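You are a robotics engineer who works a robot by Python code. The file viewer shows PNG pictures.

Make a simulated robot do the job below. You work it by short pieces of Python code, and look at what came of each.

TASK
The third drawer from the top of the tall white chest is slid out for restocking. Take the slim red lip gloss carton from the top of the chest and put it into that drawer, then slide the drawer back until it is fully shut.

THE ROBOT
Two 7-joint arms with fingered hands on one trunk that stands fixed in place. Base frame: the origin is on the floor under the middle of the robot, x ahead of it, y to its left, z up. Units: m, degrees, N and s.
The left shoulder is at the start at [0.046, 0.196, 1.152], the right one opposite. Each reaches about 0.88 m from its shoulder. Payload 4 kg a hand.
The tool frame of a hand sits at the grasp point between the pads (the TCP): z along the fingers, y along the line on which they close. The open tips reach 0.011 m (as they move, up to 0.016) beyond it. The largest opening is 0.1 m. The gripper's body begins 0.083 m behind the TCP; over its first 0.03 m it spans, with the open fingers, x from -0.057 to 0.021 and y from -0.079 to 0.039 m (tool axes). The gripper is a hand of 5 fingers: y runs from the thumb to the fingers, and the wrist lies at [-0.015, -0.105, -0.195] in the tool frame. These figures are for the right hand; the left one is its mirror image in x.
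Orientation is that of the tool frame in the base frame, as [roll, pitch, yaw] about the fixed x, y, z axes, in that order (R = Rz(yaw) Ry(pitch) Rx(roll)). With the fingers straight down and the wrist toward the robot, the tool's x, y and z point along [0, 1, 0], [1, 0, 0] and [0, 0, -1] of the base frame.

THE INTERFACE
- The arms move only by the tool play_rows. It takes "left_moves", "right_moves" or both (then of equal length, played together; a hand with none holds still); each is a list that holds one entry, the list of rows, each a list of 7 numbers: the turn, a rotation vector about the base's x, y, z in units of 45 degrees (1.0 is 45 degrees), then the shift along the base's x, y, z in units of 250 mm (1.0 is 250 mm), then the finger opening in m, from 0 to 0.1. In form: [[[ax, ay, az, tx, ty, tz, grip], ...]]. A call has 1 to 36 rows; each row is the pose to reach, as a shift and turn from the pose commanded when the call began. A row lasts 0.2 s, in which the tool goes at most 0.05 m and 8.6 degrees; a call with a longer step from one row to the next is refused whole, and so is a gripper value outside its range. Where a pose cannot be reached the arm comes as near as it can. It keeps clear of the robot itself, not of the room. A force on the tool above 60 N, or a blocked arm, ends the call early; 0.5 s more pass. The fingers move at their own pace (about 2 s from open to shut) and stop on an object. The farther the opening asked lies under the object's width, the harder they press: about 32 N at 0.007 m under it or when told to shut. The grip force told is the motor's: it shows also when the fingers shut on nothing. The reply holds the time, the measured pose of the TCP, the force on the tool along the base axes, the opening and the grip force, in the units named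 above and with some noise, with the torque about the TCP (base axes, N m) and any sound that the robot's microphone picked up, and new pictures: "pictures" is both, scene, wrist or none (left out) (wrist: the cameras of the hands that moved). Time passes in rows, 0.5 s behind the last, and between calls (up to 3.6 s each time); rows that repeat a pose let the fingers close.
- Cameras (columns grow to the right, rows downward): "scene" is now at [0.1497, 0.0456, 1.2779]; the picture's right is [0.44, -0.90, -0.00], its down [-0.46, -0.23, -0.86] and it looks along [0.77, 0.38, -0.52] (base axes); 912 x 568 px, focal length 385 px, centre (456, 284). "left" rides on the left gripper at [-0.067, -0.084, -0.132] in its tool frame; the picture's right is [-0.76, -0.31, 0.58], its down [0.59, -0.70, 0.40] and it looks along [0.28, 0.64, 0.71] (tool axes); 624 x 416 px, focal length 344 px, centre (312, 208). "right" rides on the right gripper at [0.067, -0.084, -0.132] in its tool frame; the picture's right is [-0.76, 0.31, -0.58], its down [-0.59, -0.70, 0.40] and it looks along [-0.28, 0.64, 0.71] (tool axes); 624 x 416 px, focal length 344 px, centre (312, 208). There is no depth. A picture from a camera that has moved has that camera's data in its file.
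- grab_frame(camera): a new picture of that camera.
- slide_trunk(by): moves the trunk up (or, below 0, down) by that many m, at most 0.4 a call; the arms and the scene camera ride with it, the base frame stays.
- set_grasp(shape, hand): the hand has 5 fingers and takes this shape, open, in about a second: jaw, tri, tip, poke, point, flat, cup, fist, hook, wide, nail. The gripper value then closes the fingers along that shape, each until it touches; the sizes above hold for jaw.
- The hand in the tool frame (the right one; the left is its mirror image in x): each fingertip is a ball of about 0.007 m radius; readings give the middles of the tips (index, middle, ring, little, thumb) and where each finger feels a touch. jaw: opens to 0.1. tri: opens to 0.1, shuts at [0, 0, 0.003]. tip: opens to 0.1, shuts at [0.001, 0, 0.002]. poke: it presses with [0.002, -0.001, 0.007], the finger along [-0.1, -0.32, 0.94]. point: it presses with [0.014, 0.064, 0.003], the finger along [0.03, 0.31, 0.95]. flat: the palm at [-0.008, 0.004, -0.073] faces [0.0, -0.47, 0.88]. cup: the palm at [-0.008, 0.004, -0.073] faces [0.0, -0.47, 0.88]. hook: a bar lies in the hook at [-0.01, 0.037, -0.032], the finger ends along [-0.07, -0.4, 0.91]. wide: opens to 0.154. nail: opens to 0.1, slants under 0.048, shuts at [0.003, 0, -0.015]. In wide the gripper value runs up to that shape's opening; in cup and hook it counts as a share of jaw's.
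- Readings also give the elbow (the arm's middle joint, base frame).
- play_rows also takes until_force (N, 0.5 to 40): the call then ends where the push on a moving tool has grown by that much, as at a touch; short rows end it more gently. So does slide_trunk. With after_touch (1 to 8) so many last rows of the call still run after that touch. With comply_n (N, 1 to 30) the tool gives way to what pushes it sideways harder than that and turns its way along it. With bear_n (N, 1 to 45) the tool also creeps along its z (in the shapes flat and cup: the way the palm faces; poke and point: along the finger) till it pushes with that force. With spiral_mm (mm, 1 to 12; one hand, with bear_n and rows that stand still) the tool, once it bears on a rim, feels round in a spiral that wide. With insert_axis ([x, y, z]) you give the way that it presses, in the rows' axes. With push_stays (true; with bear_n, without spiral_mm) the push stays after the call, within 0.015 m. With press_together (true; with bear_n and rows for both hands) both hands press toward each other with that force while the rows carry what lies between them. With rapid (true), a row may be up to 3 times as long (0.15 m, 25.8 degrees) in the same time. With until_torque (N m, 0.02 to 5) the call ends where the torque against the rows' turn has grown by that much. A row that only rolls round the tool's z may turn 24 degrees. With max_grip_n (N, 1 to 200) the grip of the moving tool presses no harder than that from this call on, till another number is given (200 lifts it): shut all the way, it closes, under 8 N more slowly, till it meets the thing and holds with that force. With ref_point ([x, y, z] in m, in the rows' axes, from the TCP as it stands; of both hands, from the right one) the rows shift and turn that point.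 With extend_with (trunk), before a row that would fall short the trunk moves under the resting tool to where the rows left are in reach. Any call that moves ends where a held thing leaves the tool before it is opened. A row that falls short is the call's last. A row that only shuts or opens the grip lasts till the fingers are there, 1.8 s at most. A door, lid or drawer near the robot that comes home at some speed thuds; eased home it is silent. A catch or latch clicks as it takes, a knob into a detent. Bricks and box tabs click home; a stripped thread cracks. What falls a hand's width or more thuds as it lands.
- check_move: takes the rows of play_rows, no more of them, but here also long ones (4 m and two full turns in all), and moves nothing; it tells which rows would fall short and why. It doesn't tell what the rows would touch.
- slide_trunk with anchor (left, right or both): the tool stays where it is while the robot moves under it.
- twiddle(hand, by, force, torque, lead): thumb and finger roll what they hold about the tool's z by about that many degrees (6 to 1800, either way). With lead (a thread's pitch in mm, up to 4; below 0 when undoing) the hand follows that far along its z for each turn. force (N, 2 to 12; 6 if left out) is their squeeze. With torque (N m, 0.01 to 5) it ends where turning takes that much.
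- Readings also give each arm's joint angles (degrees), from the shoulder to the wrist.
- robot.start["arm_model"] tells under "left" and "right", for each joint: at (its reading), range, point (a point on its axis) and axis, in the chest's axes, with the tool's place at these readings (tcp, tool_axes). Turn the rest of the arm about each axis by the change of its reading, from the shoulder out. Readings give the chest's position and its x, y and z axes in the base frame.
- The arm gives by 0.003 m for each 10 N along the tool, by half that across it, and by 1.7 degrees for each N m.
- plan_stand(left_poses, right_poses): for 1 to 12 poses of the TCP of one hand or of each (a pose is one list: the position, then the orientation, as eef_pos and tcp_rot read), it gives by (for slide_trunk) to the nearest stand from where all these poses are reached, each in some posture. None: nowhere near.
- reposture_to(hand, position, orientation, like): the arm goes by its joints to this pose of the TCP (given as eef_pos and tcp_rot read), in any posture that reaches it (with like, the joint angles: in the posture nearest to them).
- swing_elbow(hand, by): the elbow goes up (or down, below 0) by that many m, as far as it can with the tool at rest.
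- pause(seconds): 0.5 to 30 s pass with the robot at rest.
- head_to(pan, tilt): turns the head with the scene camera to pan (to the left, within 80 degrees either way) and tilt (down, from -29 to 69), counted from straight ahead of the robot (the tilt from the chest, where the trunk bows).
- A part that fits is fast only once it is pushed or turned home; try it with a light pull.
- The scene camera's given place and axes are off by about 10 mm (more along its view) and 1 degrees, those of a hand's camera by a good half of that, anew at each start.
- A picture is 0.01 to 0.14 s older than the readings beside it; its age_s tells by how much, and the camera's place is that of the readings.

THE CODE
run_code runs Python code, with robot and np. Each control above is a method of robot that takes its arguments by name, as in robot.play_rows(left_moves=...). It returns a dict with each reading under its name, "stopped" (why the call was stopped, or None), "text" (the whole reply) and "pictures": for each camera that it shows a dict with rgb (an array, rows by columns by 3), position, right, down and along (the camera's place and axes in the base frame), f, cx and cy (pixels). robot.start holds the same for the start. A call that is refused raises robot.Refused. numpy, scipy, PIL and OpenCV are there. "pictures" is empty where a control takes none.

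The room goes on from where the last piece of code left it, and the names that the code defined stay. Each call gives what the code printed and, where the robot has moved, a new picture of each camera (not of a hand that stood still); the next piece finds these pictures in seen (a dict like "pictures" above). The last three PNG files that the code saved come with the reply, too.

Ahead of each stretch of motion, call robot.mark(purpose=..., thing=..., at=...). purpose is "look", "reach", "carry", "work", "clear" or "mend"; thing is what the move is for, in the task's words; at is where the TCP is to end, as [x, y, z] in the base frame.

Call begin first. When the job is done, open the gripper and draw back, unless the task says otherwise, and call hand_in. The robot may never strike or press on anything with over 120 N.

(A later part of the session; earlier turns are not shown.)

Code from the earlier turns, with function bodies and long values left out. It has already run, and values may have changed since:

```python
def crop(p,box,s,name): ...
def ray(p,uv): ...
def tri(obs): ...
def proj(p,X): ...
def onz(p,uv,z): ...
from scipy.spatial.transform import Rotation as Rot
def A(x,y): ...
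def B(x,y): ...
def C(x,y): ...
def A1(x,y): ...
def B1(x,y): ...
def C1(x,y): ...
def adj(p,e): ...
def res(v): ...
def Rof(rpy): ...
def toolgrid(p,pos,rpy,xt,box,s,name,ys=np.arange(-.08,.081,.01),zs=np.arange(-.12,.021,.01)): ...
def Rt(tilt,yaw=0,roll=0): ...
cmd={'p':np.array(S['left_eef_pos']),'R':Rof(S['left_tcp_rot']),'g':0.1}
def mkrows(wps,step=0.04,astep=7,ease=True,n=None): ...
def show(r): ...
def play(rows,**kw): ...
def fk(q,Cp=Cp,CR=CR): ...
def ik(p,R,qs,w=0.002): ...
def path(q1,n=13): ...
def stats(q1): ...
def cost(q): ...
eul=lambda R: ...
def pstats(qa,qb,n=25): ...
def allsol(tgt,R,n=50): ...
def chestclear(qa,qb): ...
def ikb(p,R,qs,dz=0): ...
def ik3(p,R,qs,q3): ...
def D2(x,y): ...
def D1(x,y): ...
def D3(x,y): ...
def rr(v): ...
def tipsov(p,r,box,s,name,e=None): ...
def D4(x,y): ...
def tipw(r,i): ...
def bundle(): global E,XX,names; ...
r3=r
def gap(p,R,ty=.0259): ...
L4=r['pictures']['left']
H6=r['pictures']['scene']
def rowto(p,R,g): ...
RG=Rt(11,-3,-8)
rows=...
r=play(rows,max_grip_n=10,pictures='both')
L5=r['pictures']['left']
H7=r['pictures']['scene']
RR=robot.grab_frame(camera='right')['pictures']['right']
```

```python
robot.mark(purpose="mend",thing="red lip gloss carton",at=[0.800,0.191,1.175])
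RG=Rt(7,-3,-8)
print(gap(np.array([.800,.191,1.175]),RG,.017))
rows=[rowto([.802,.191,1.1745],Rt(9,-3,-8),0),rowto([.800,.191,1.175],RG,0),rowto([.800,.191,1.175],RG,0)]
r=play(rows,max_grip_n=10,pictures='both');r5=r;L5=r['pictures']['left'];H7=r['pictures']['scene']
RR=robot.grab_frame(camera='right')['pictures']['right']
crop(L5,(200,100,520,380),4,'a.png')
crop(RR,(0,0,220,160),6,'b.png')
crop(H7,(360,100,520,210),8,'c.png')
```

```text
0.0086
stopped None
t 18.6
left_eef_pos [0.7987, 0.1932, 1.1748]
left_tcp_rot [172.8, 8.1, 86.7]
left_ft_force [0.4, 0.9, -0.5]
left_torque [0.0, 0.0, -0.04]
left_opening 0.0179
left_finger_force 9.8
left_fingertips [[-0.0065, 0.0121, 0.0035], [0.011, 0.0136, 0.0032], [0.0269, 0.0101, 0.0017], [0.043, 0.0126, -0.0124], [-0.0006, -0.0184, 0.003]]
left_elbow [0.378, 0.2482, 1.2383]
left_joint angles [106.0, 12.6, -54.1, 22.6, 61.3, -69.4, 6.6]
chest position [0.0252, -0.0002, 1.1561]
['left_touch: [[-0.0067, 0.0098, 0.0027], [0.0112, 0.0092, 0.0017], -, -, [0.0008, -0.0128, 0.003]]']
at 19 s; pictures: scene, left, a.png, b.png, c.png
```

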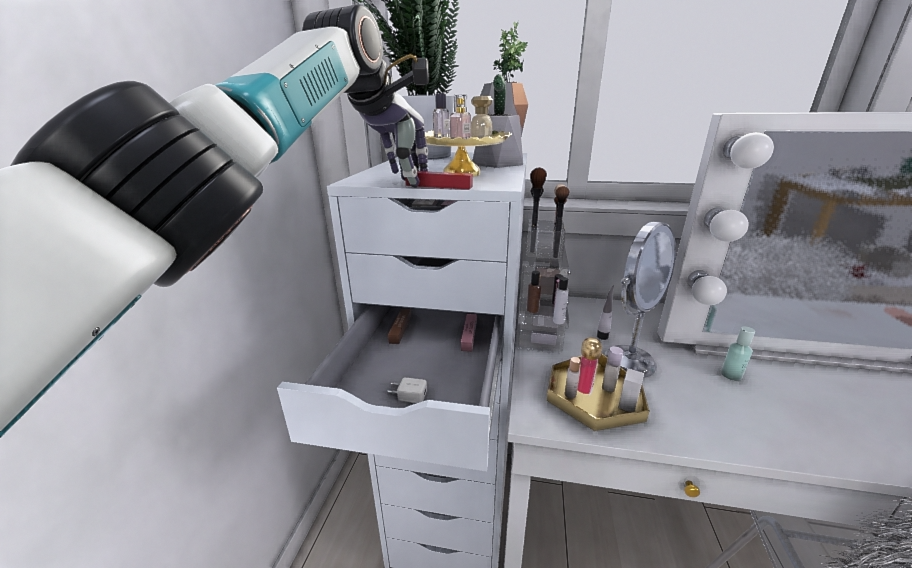

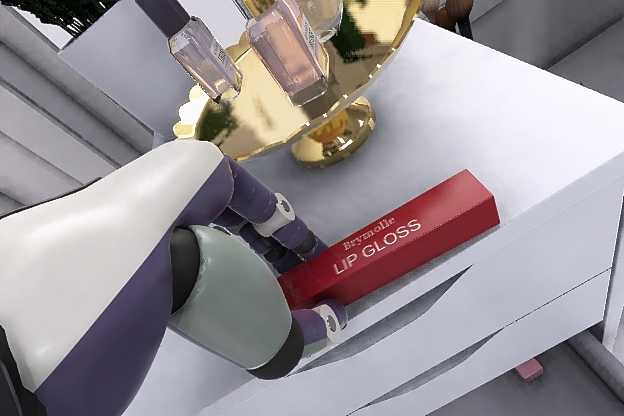

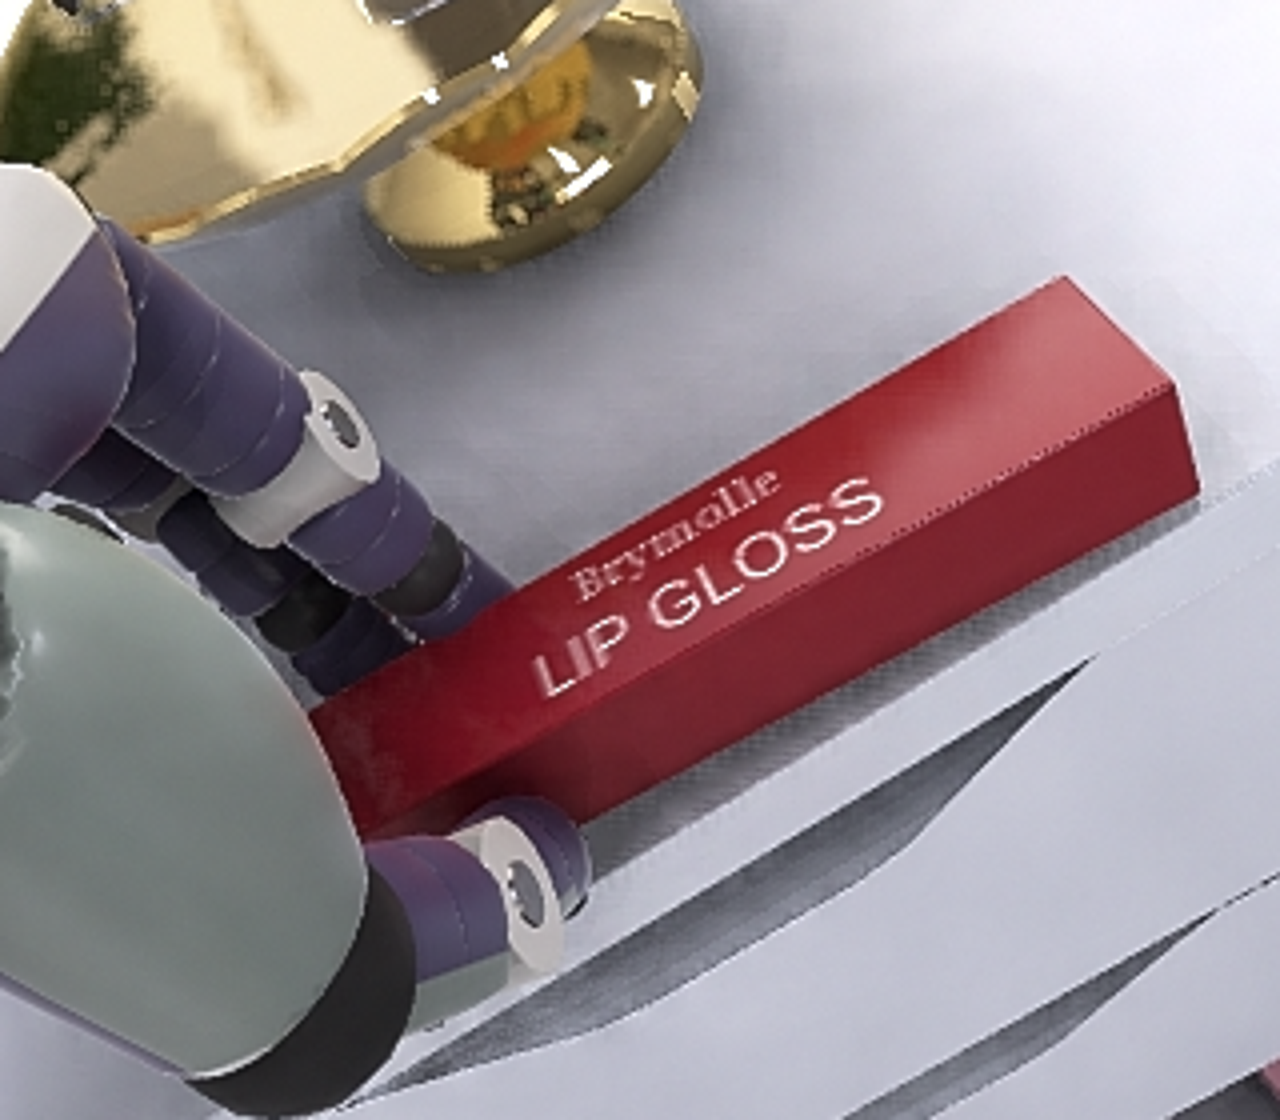

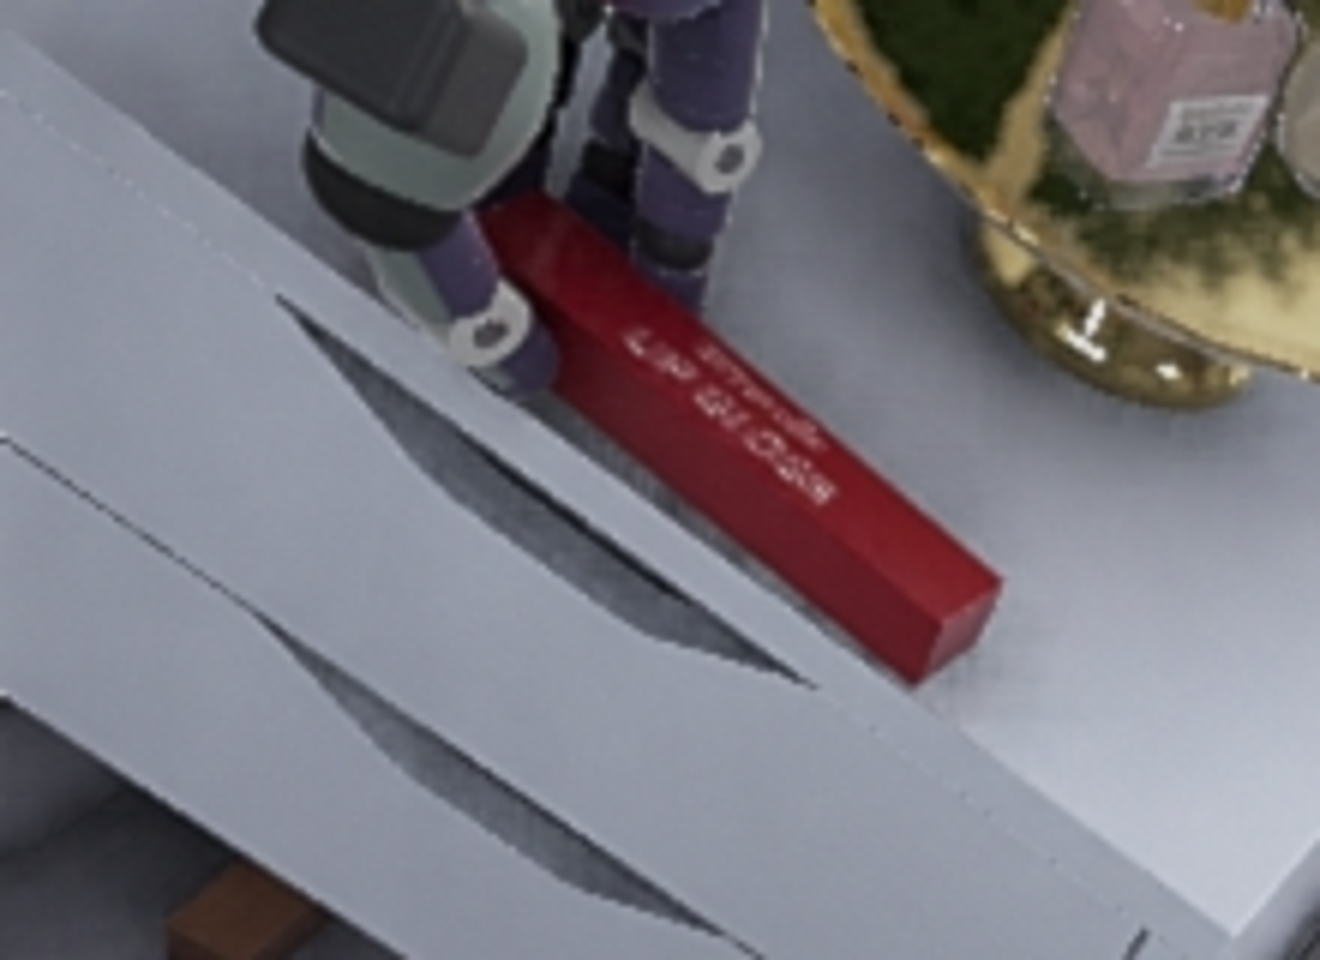

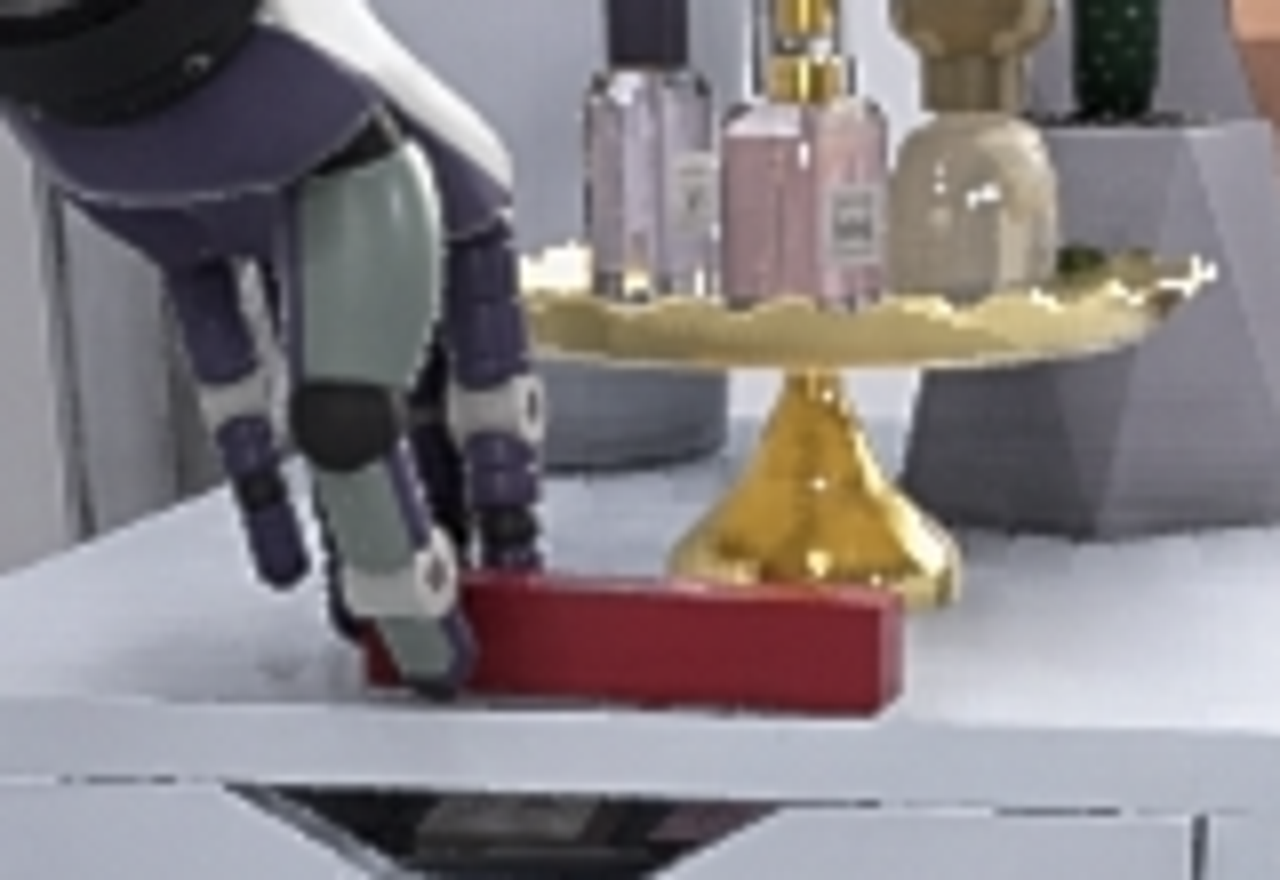

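```python
robot.mark(purpose="carry",thing="red lip gloss carton",at=[0.715,0.195,0.861])
RP=Rt(7,0,-7)
rows=mkrows([([.787,.192,1.186],RG,0),([.745,.193,1.192],RG,0),([.713,.195,1.15],Rt(7,-2,-8),0),([.712,.195,1.0],RP,0),([.715,.195,.882],RP,0)],step=.03)
print(len(rows),robot.check_move(left_moves=[rows])['text'].split('\n')[0])
print(np.round(np.array(rows)[:,3:6]*.25+cmd['p'],3))
```

```text
15 every row is in reach
[[0.792 0.192 1.183]
 [0.77  0.192 1.19 ]
 [0.743 0.193 1.192]
 [0.721 0.194 1.172]
 [0.713 0.195 1.144]
 [0.713 0.195 1.117]
 [0.712 0.195 1.089]
 [0.712 0.195 1.06 ]
 [0.712 0.195 1.03 ]
 [0.712 0.195 1.001]
 [0.712 0.195 0.973]
 [0.713 0.195 0.944]
 [0.714 0.195 0.916]
 [0.715 0.195 0.893]
 [0.715 0.195 0.882]]
at 19 s; pictures: scene
```

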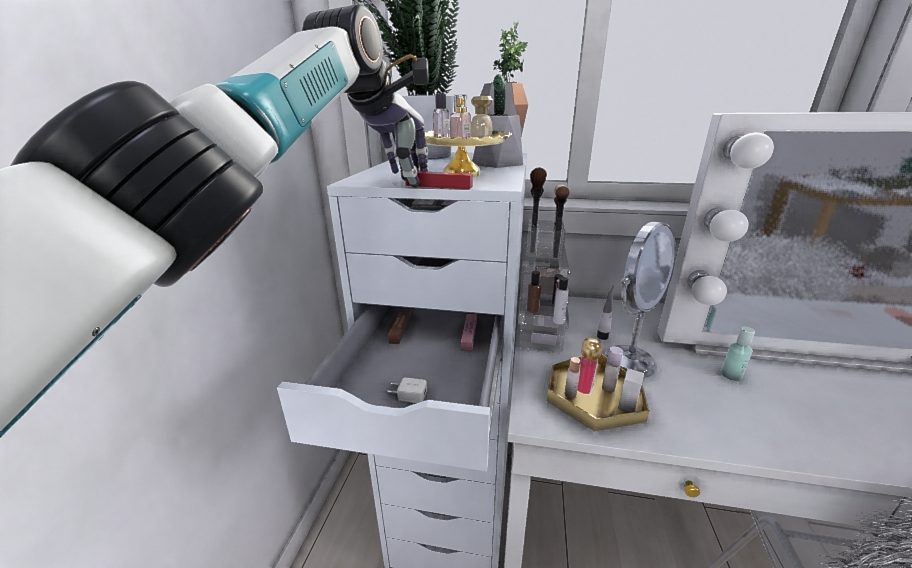

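```python
RP=Rt(7,0,-9)
rows=mkrows([([.787,.192,1.186],RG,0),([.745,.193,1.192],RG,0),([.713,.195,1.15],Rt(7,-2,-8),0),([.712,.195,1.0],RP,0),([.715,.195,.882],RP,0)],step=.03)
r=play(rows,max_grip_n=10,pictures='both');r6=r;L6=r['pictures']['left'];H8=r['pictures']['scene']
RR=robot.grab_frame(camera='right')['pictures']['right']
crop(RR,(0,120,200,380),5,'b.png')
crop(H8,(260,250,520,480),5,'c.png')
```

```text
stopped None
t 22.1
left_eef_pos [0.7131, 0.1937, 0.8812]
left_tcp_rot [173.0, 8.9, 90.0]
left_ft_force [0.2, -0.4, -0.7]
left_torque [0.01, -0.03, -0.03]
left_opening 0.0168
left_finger_force 9.7
left_fingertips [[-0.0059, 0.0127, 0.0035], [0.011, 0.0136, 0.0032], [0.0269, 0.0101, 0.0017], [0.043, 0.0126, -0.0124], [-0.001, -0.019, 0.0027]]
left_elbow [0.3071, 0.3896, 1.0372]
left_joint angles [68.5, 38.6, -62.2, 78.4, 46.9, -55.5, 42.9]
chest position [0.0268, -0.0008, 1.1535]
['left_touch: [[-0.0054, 0.0088, 0.0009], [0.0103, 0.0078, 0.002], -, -, [-0.0011, -0.0134, 0.0043]]']
at 22 s; pictures: scene, left, b.png, c.png
```

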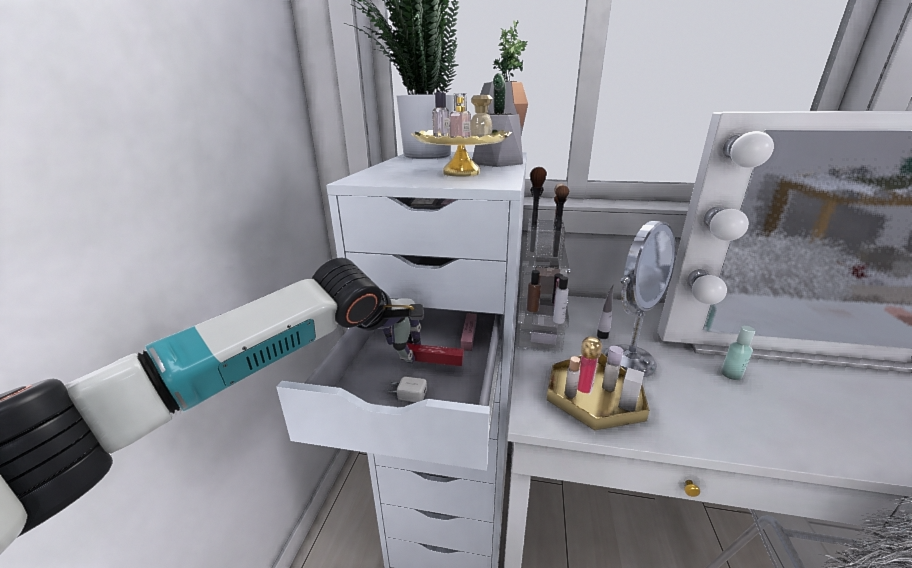

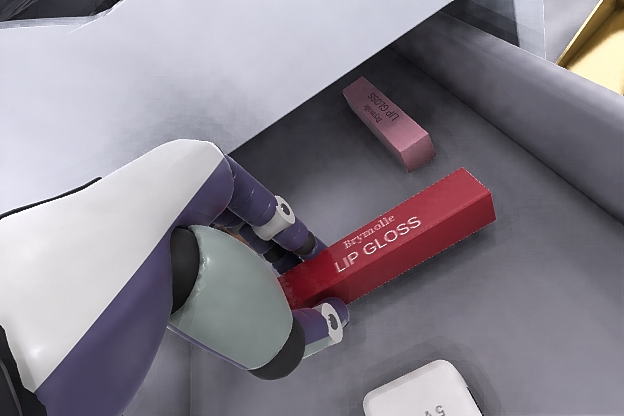

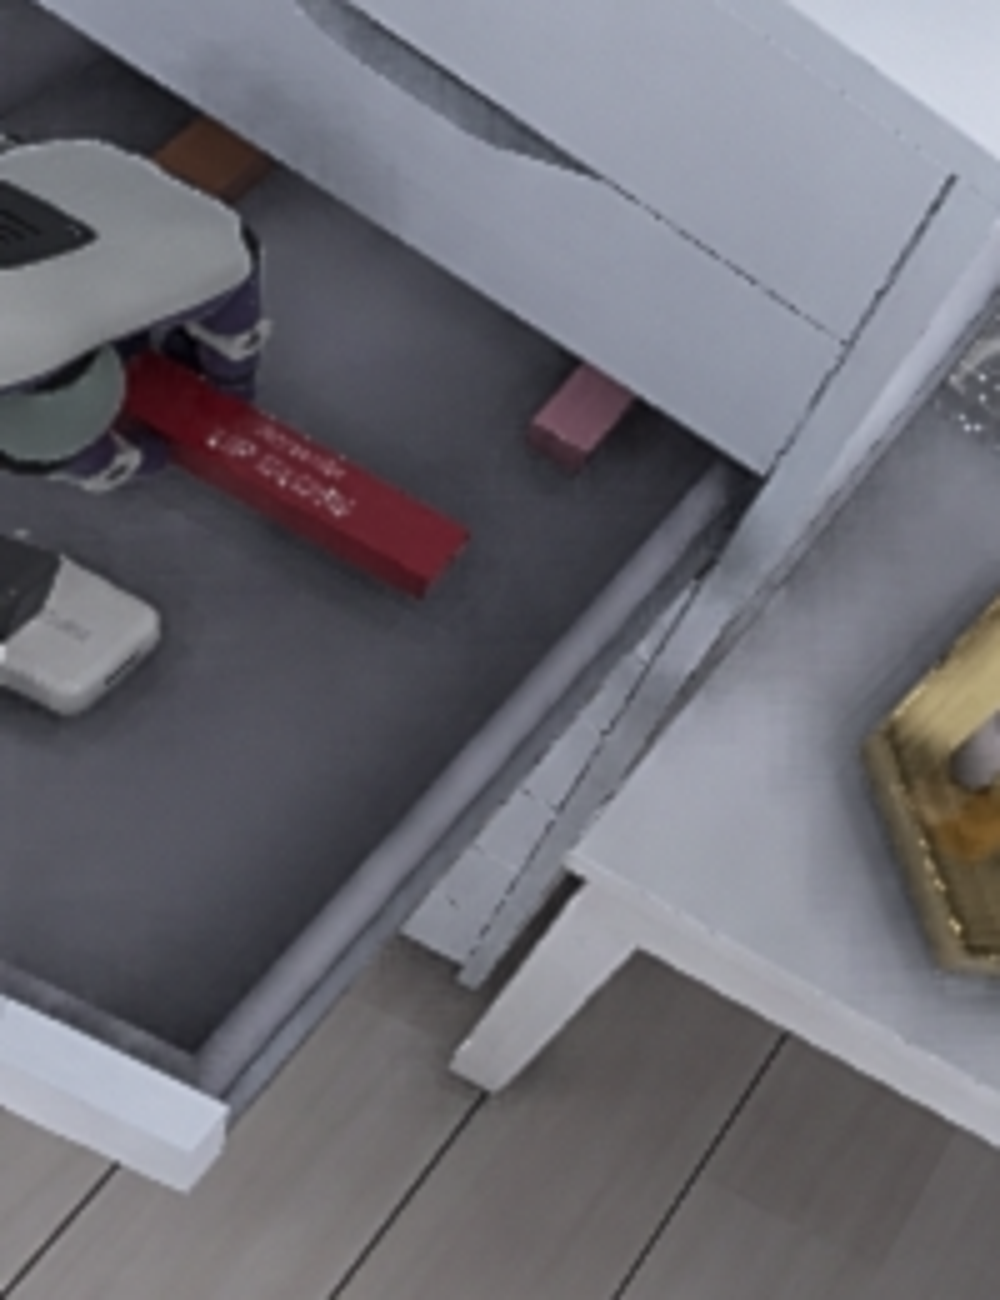

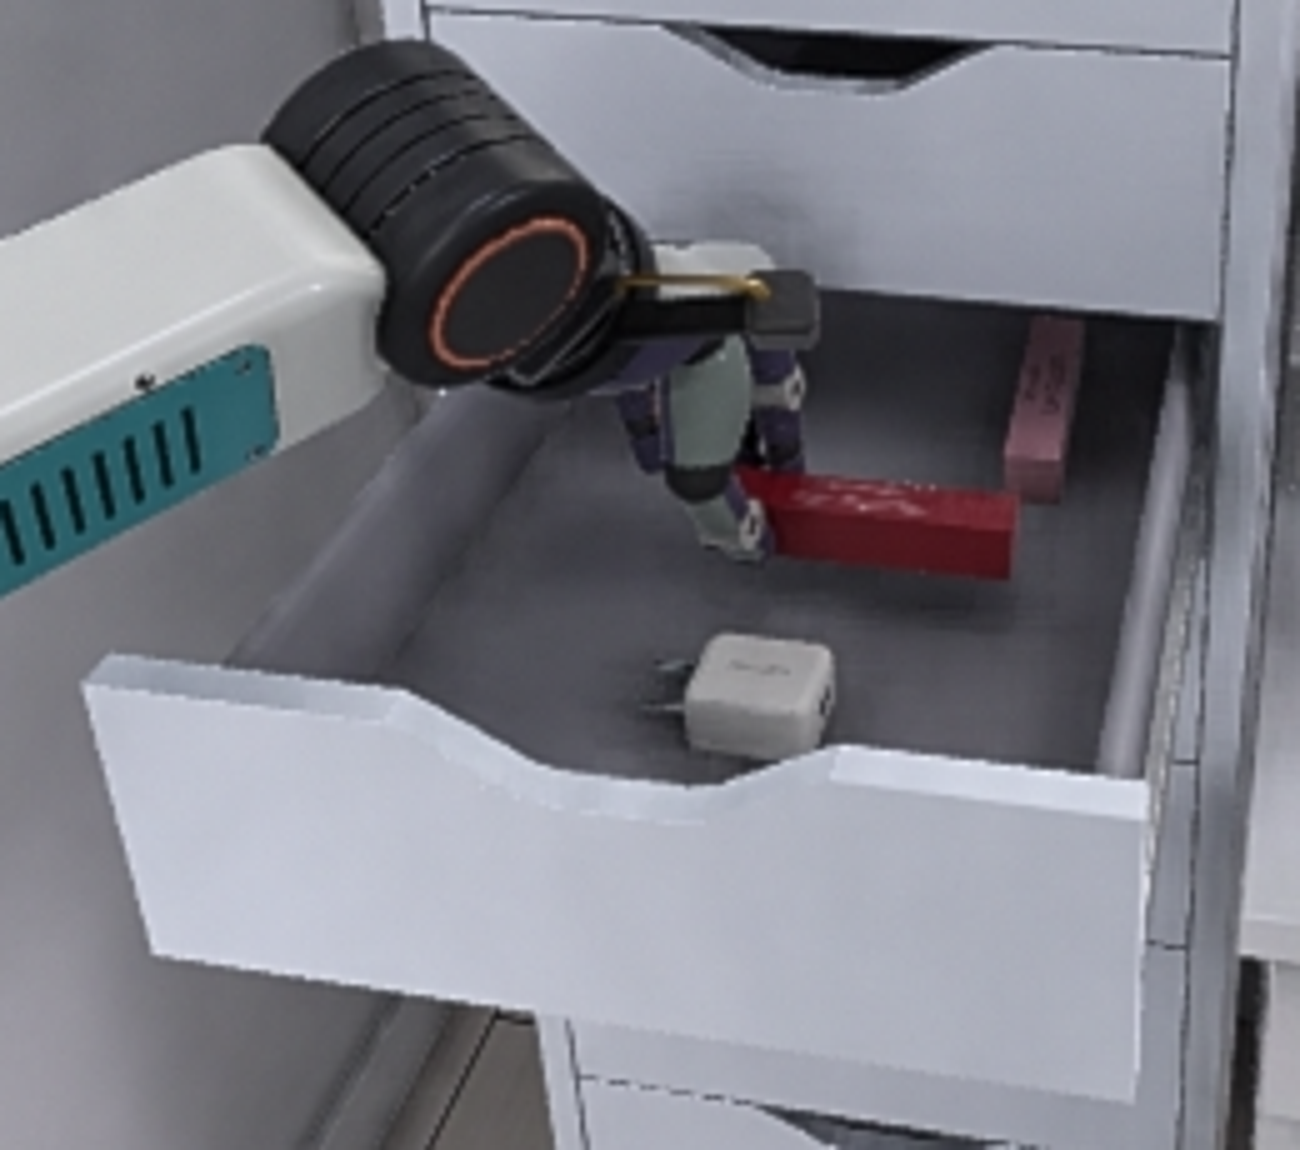

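```python
robot.mark(purpose="carry",thing="red lip gloss carton",at=[0.717,0.195,0.859])
rows=[rowto([.7165,.195,z],RP,0) for z in [.877,.872,.868,.865,.863,.861,.859,.857,.855,.853]]
r=play(rows,max_grip_n=10,until_force=2.5,pictures='both');r7=r;L7=r['pictures']['left'];H9=r['pictures']['scene']
crop(H9,(340,290,500,420),7,'c.png')
```

```text
stopped stopped in row 10 (left hand): the force on the tool changed by as much as was asked; the commanded pose now lies on the row's line, as far along as the tool got
t 24.8
left_eef_pos [0.7176, 0.1947, 0.857]
left_tcp_rot [173.0, 9.0, 90.0]
left_ft_force [0.1, -0.5, -0.2]
left_torque [-0.01, -0.02, 0.01]
left_opening 0.0161
left_finger_force 9.9
left_fingertips [[-0.0059, 0.0127, 0.0035], [0.011, 0.0136, 0.0032], [0.0269, 0.0101, 0.0017], [0.043, 0.0126, -0.0124], [-0.0002, -0.0196, 0.0023]]
left_elbow [0.3066, 0.3859, 1.0285]
left_joint angles [66.5, 37.7, -62.3, 76.3, 45.7, -52.9, 42.5]
chest position [0.0267, -0.0008, 1.1534]
['left_touch: [[-0.0055, 0.0091, 0.0016], [0.011, 0.0095, 0.002], -, -, [-0.0001, -0.0121, 0.0041]]', "stopped in row 10 (left hand): the force on the tool changed by as much as was asked; the commanded pose now lies on the row's line, as far along as the tool got"]
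at 25 s; pictures: scene, left, c.png
```

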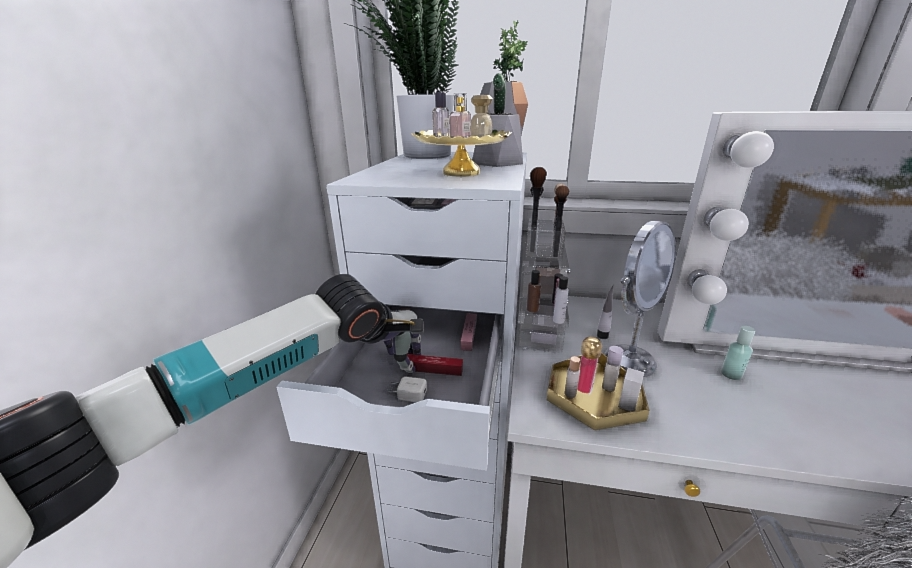

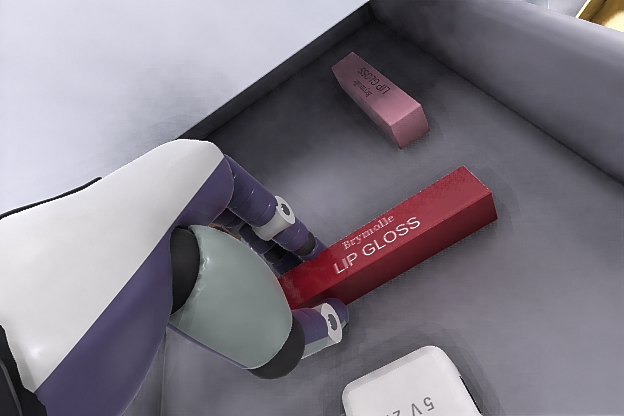

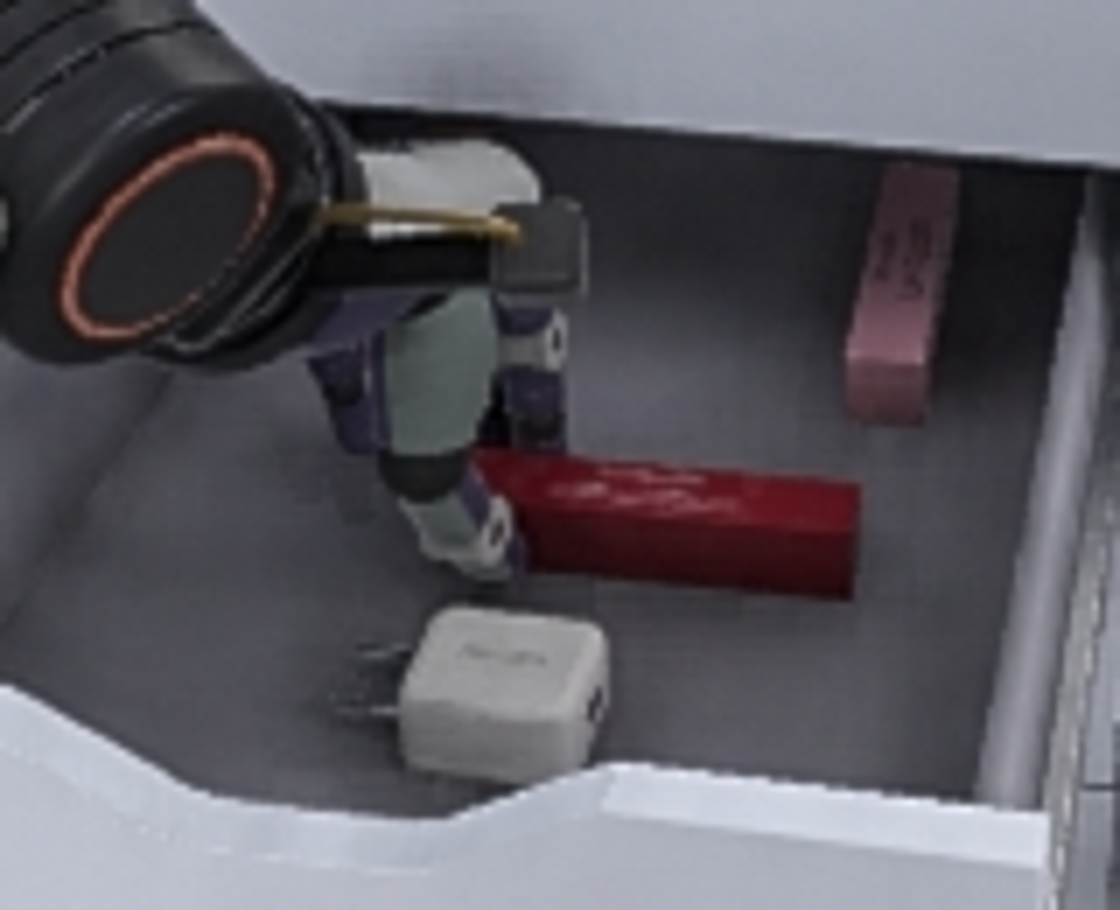

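```python
RPU=Rt(50,0,0)
p_now=cmd['p'].copy()
pre_rows=[rowto(p_now+[0,0,.0005],cmd['R'],.026),rowto(p_now+[0,0,.002],cmd['R'],.038),rowto(p_now+[0,0,.003],cmd['R'],.038)]
cmd['g']=.038
arc=mkrows([([.714,.195,.90],RP,.038),([.685,.195,.968],Rt(10,0,-7),.03),([.58,.19,.985],Rt(25,0,-4),.004),([.505,.183,.968],Rt(40,0,-1),.002),([.487,.178,.915],Rt(48,0,0),.002),([.502,.175,.874],RPU,.002)],step=.036)
arc[0][5]=max(arc[0][5],.008/.25)
rows=pre_rows+arc
print(len(rows),robot.check_move(left_moves=[rows])['text'].split('\n')[0])
print(np.round(np.c_[np.array(rows)[:,3:6]*.25+cmd['p'],np.array(rows)[:,6]],3))
print(robot.check_move(left_moves=[rows+[rowto([x,.175,.874],RPU,.002) for x in [.55,.6,.65,.7,.77]]])['text'].split('\n')[0])
```

```text
17 every row is in reach
[[0.718 0.195 0.857 0.026]
 [0.718 0.195 0.859 0.038]
 [0.718 0.195 0.86  0.038]
 [0.717 0.195 0.87  0.038]
 [0.715 0.195 0.896 0.038]
 [0.707 0.195 0.931 0.036]
 [0.692 0.195 0.962 0.032]
 [0.672 0.195 0.973 0.026]
 [0.64  0.193 0.98  0.016]
 [0.604 0.191 0.984 0.007]
 [0.57  0.189 0.985 0.004]
 [0.534 0.186 0.979 0.002]
 [0.507 0.183 0.969 0.002]
 [0.493 0.18  0.945 0.002]
 [0.487 0.178 0.91  0.002]
 [0.495 0.176 0.886 0.002]
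 [0.502 0.175 0.874 0.002]]
every row is in reach
at 25 s; pictures: scene
```

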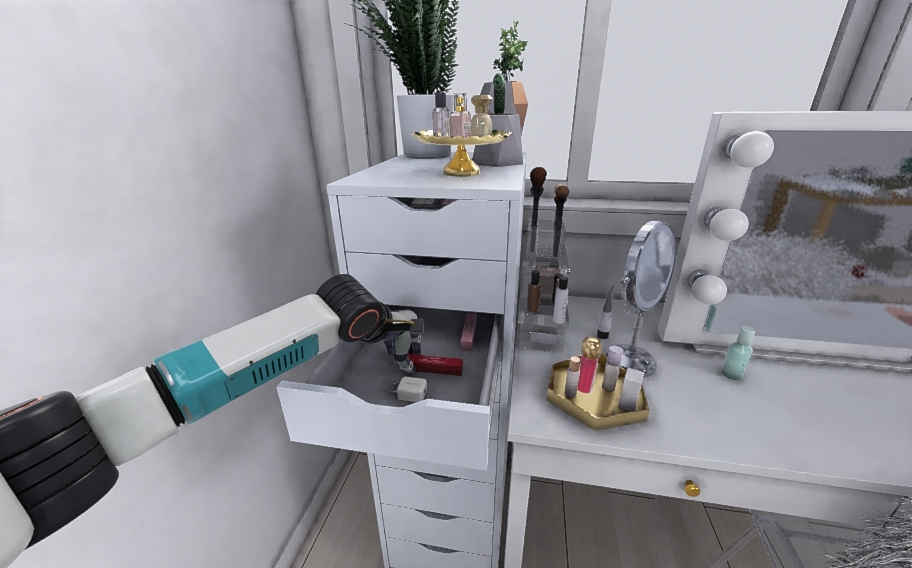

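```python
robot.mark(purpose="clear",thing="red lip gloss carton, then on to the drawer's front",at=[0.502,0.175,0.874])
r=play(rows,pictures='both');r8=r;L8=r['pictures']['left'];H10=r['pictures']['scene']
RR=robot.grab_frame(camera='right')['pictures']['right']
crop(RR,(0,120,200,400),4,'b.png')
crop(H10,(240,280,520,520),5,'c.png')
```

```text
stopped None
t 29.5
left_eef_pos [0.4988, 0.1766, 0.8729]
left_tcp_rot [130.3, 0.0, 90.2]
left_ft_force [0.7, 0.0, -0.2]
left_torque [0.01, 0.05, 0.02]
left_opening 0.0063
left_finger_force 0.1
left_fingertips [[-0.006, 0.0079, 0.0015], [0.0102, 0.0076, 0.0044], [0.0263, 0.0086, 0.0015], [0.0428, 0.0094, -0.0107], [0.0, -0.0095, 0.0034]]
left_elbow [0.1534, 0.475, 0.9775]
left_joint angles [33.4, 58.6, -70.5, 130.4, -44.3, -68.9, 96.1]
chest position [0.0267, -0.0008, 1.1534]
[]
at 30 s; pictures: scene, left, b.png, c.png
```

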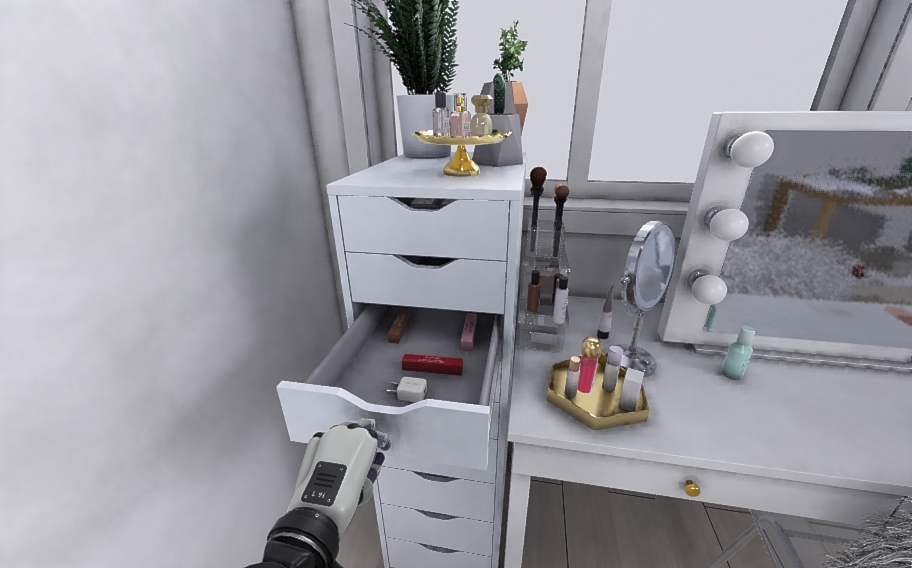

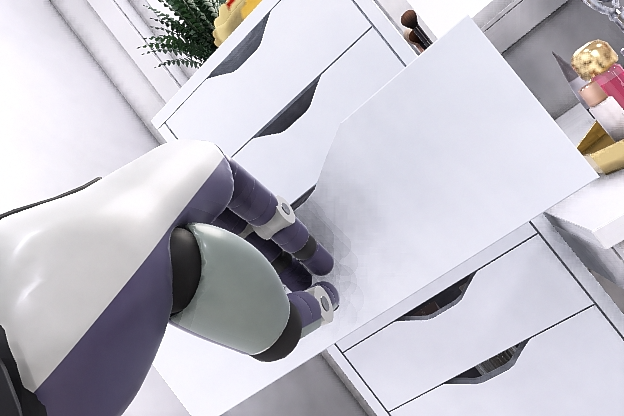

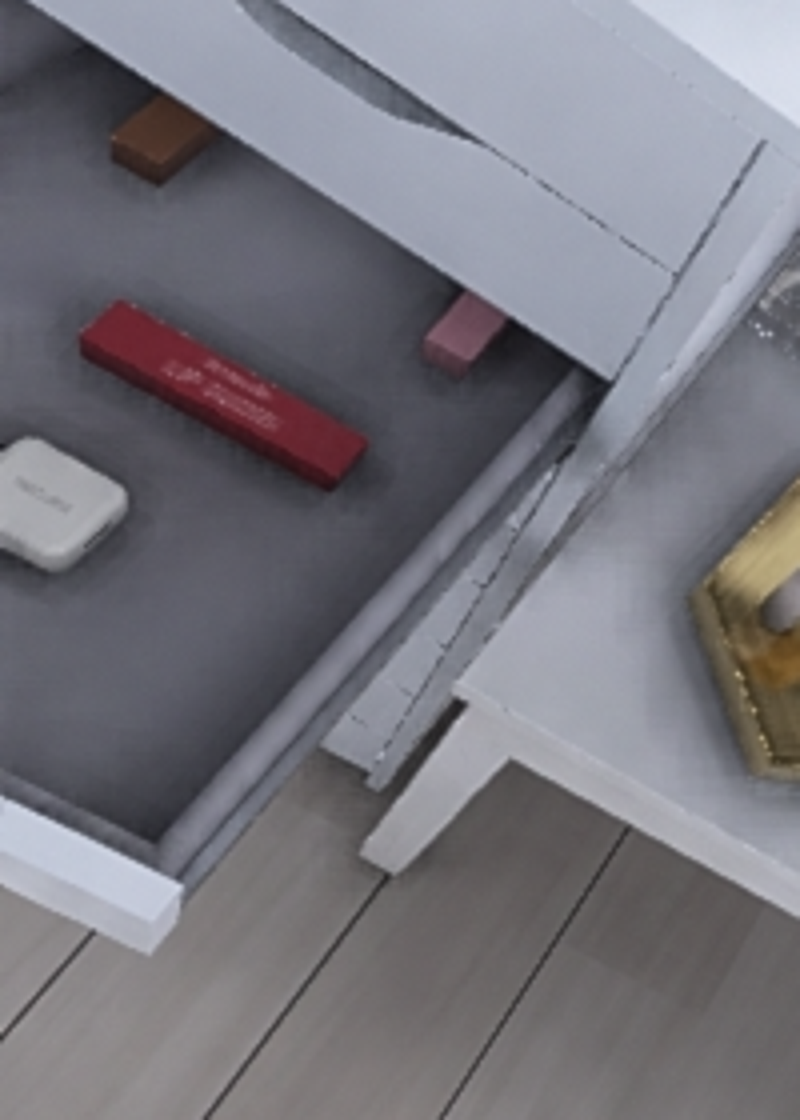

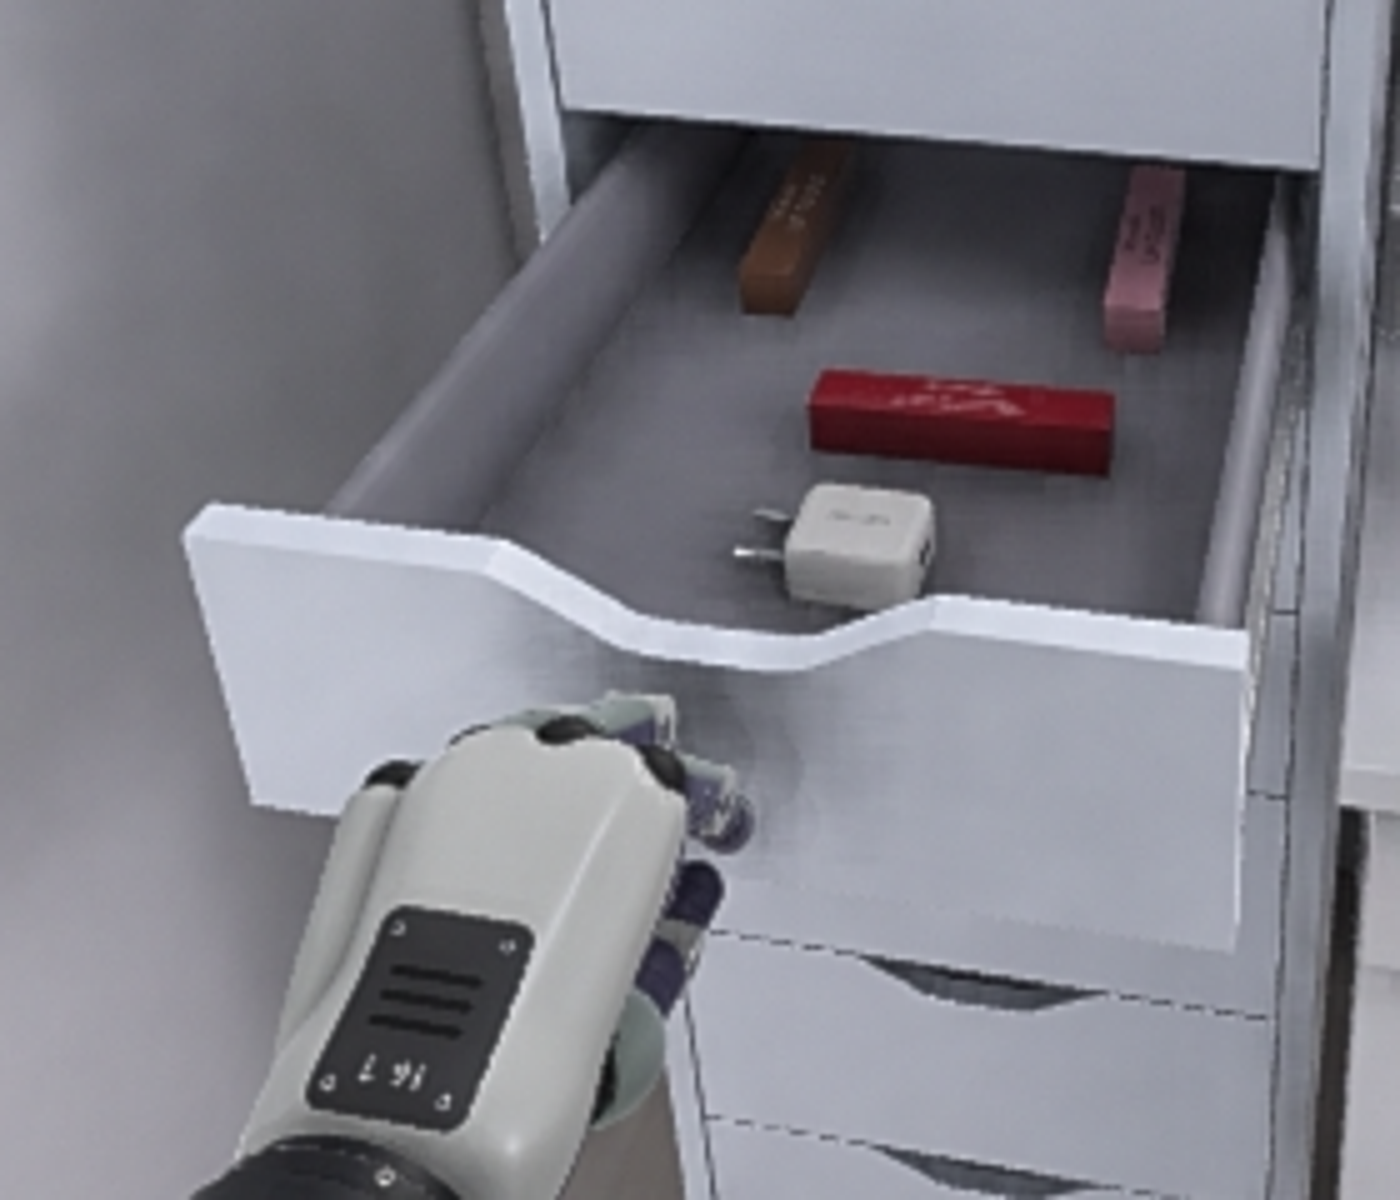

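```python
robot.mark(purpose="work",thing="third drawer",at=[0.764,0.175,0.874])
st=np.array([6,6,6,8,11,14,17,19,20,20,20,20,18,15,12,9,6,4])/1000
xs=cmd['p'][0]+np.cumsum(st);print(xs[-1])
rows=[rowto([x,.175,.874],RPU,.002) for x in xs]
r=play(rows,pictures='both');H11=r['pictures']['scene']
crop(H11,(300,230,540,450),5,'c.png')
```

```text
0.733
stopped None
t 33.6
left_eef_pos [0.731, 0.1762, 0.8741]
left_tcp_rot [129.9, -0.1, 90.2]
left_ft_force [-2.7, -0.9, -0.2]
left_torque [0.02, 0.0, 0.05]
left_opening 0.0067
left_finger_force 0.0
left_fingertips [[-0.006, 0.0079, 0.0015], [0.0105, 0.0076, 0.0041], [0.0263, 0.0086, 0.0015], [0.0428, 0.0094, -0.0107], [0.0, -0.0095, 0.0034]]
left_elbow [0.2675, 0.3846, 0.9684]
left_joint angles [53.1, 38.2, -66.4, 86.5, -34.1, -43.4, 96.2]
chest position [0.0266, -0.0007, 1.1533]
['left_touch: [-, [0.0106, 0.0108, 0.0091], -, -, -]']
at 34 s; pictures: scene, left, c.png
```

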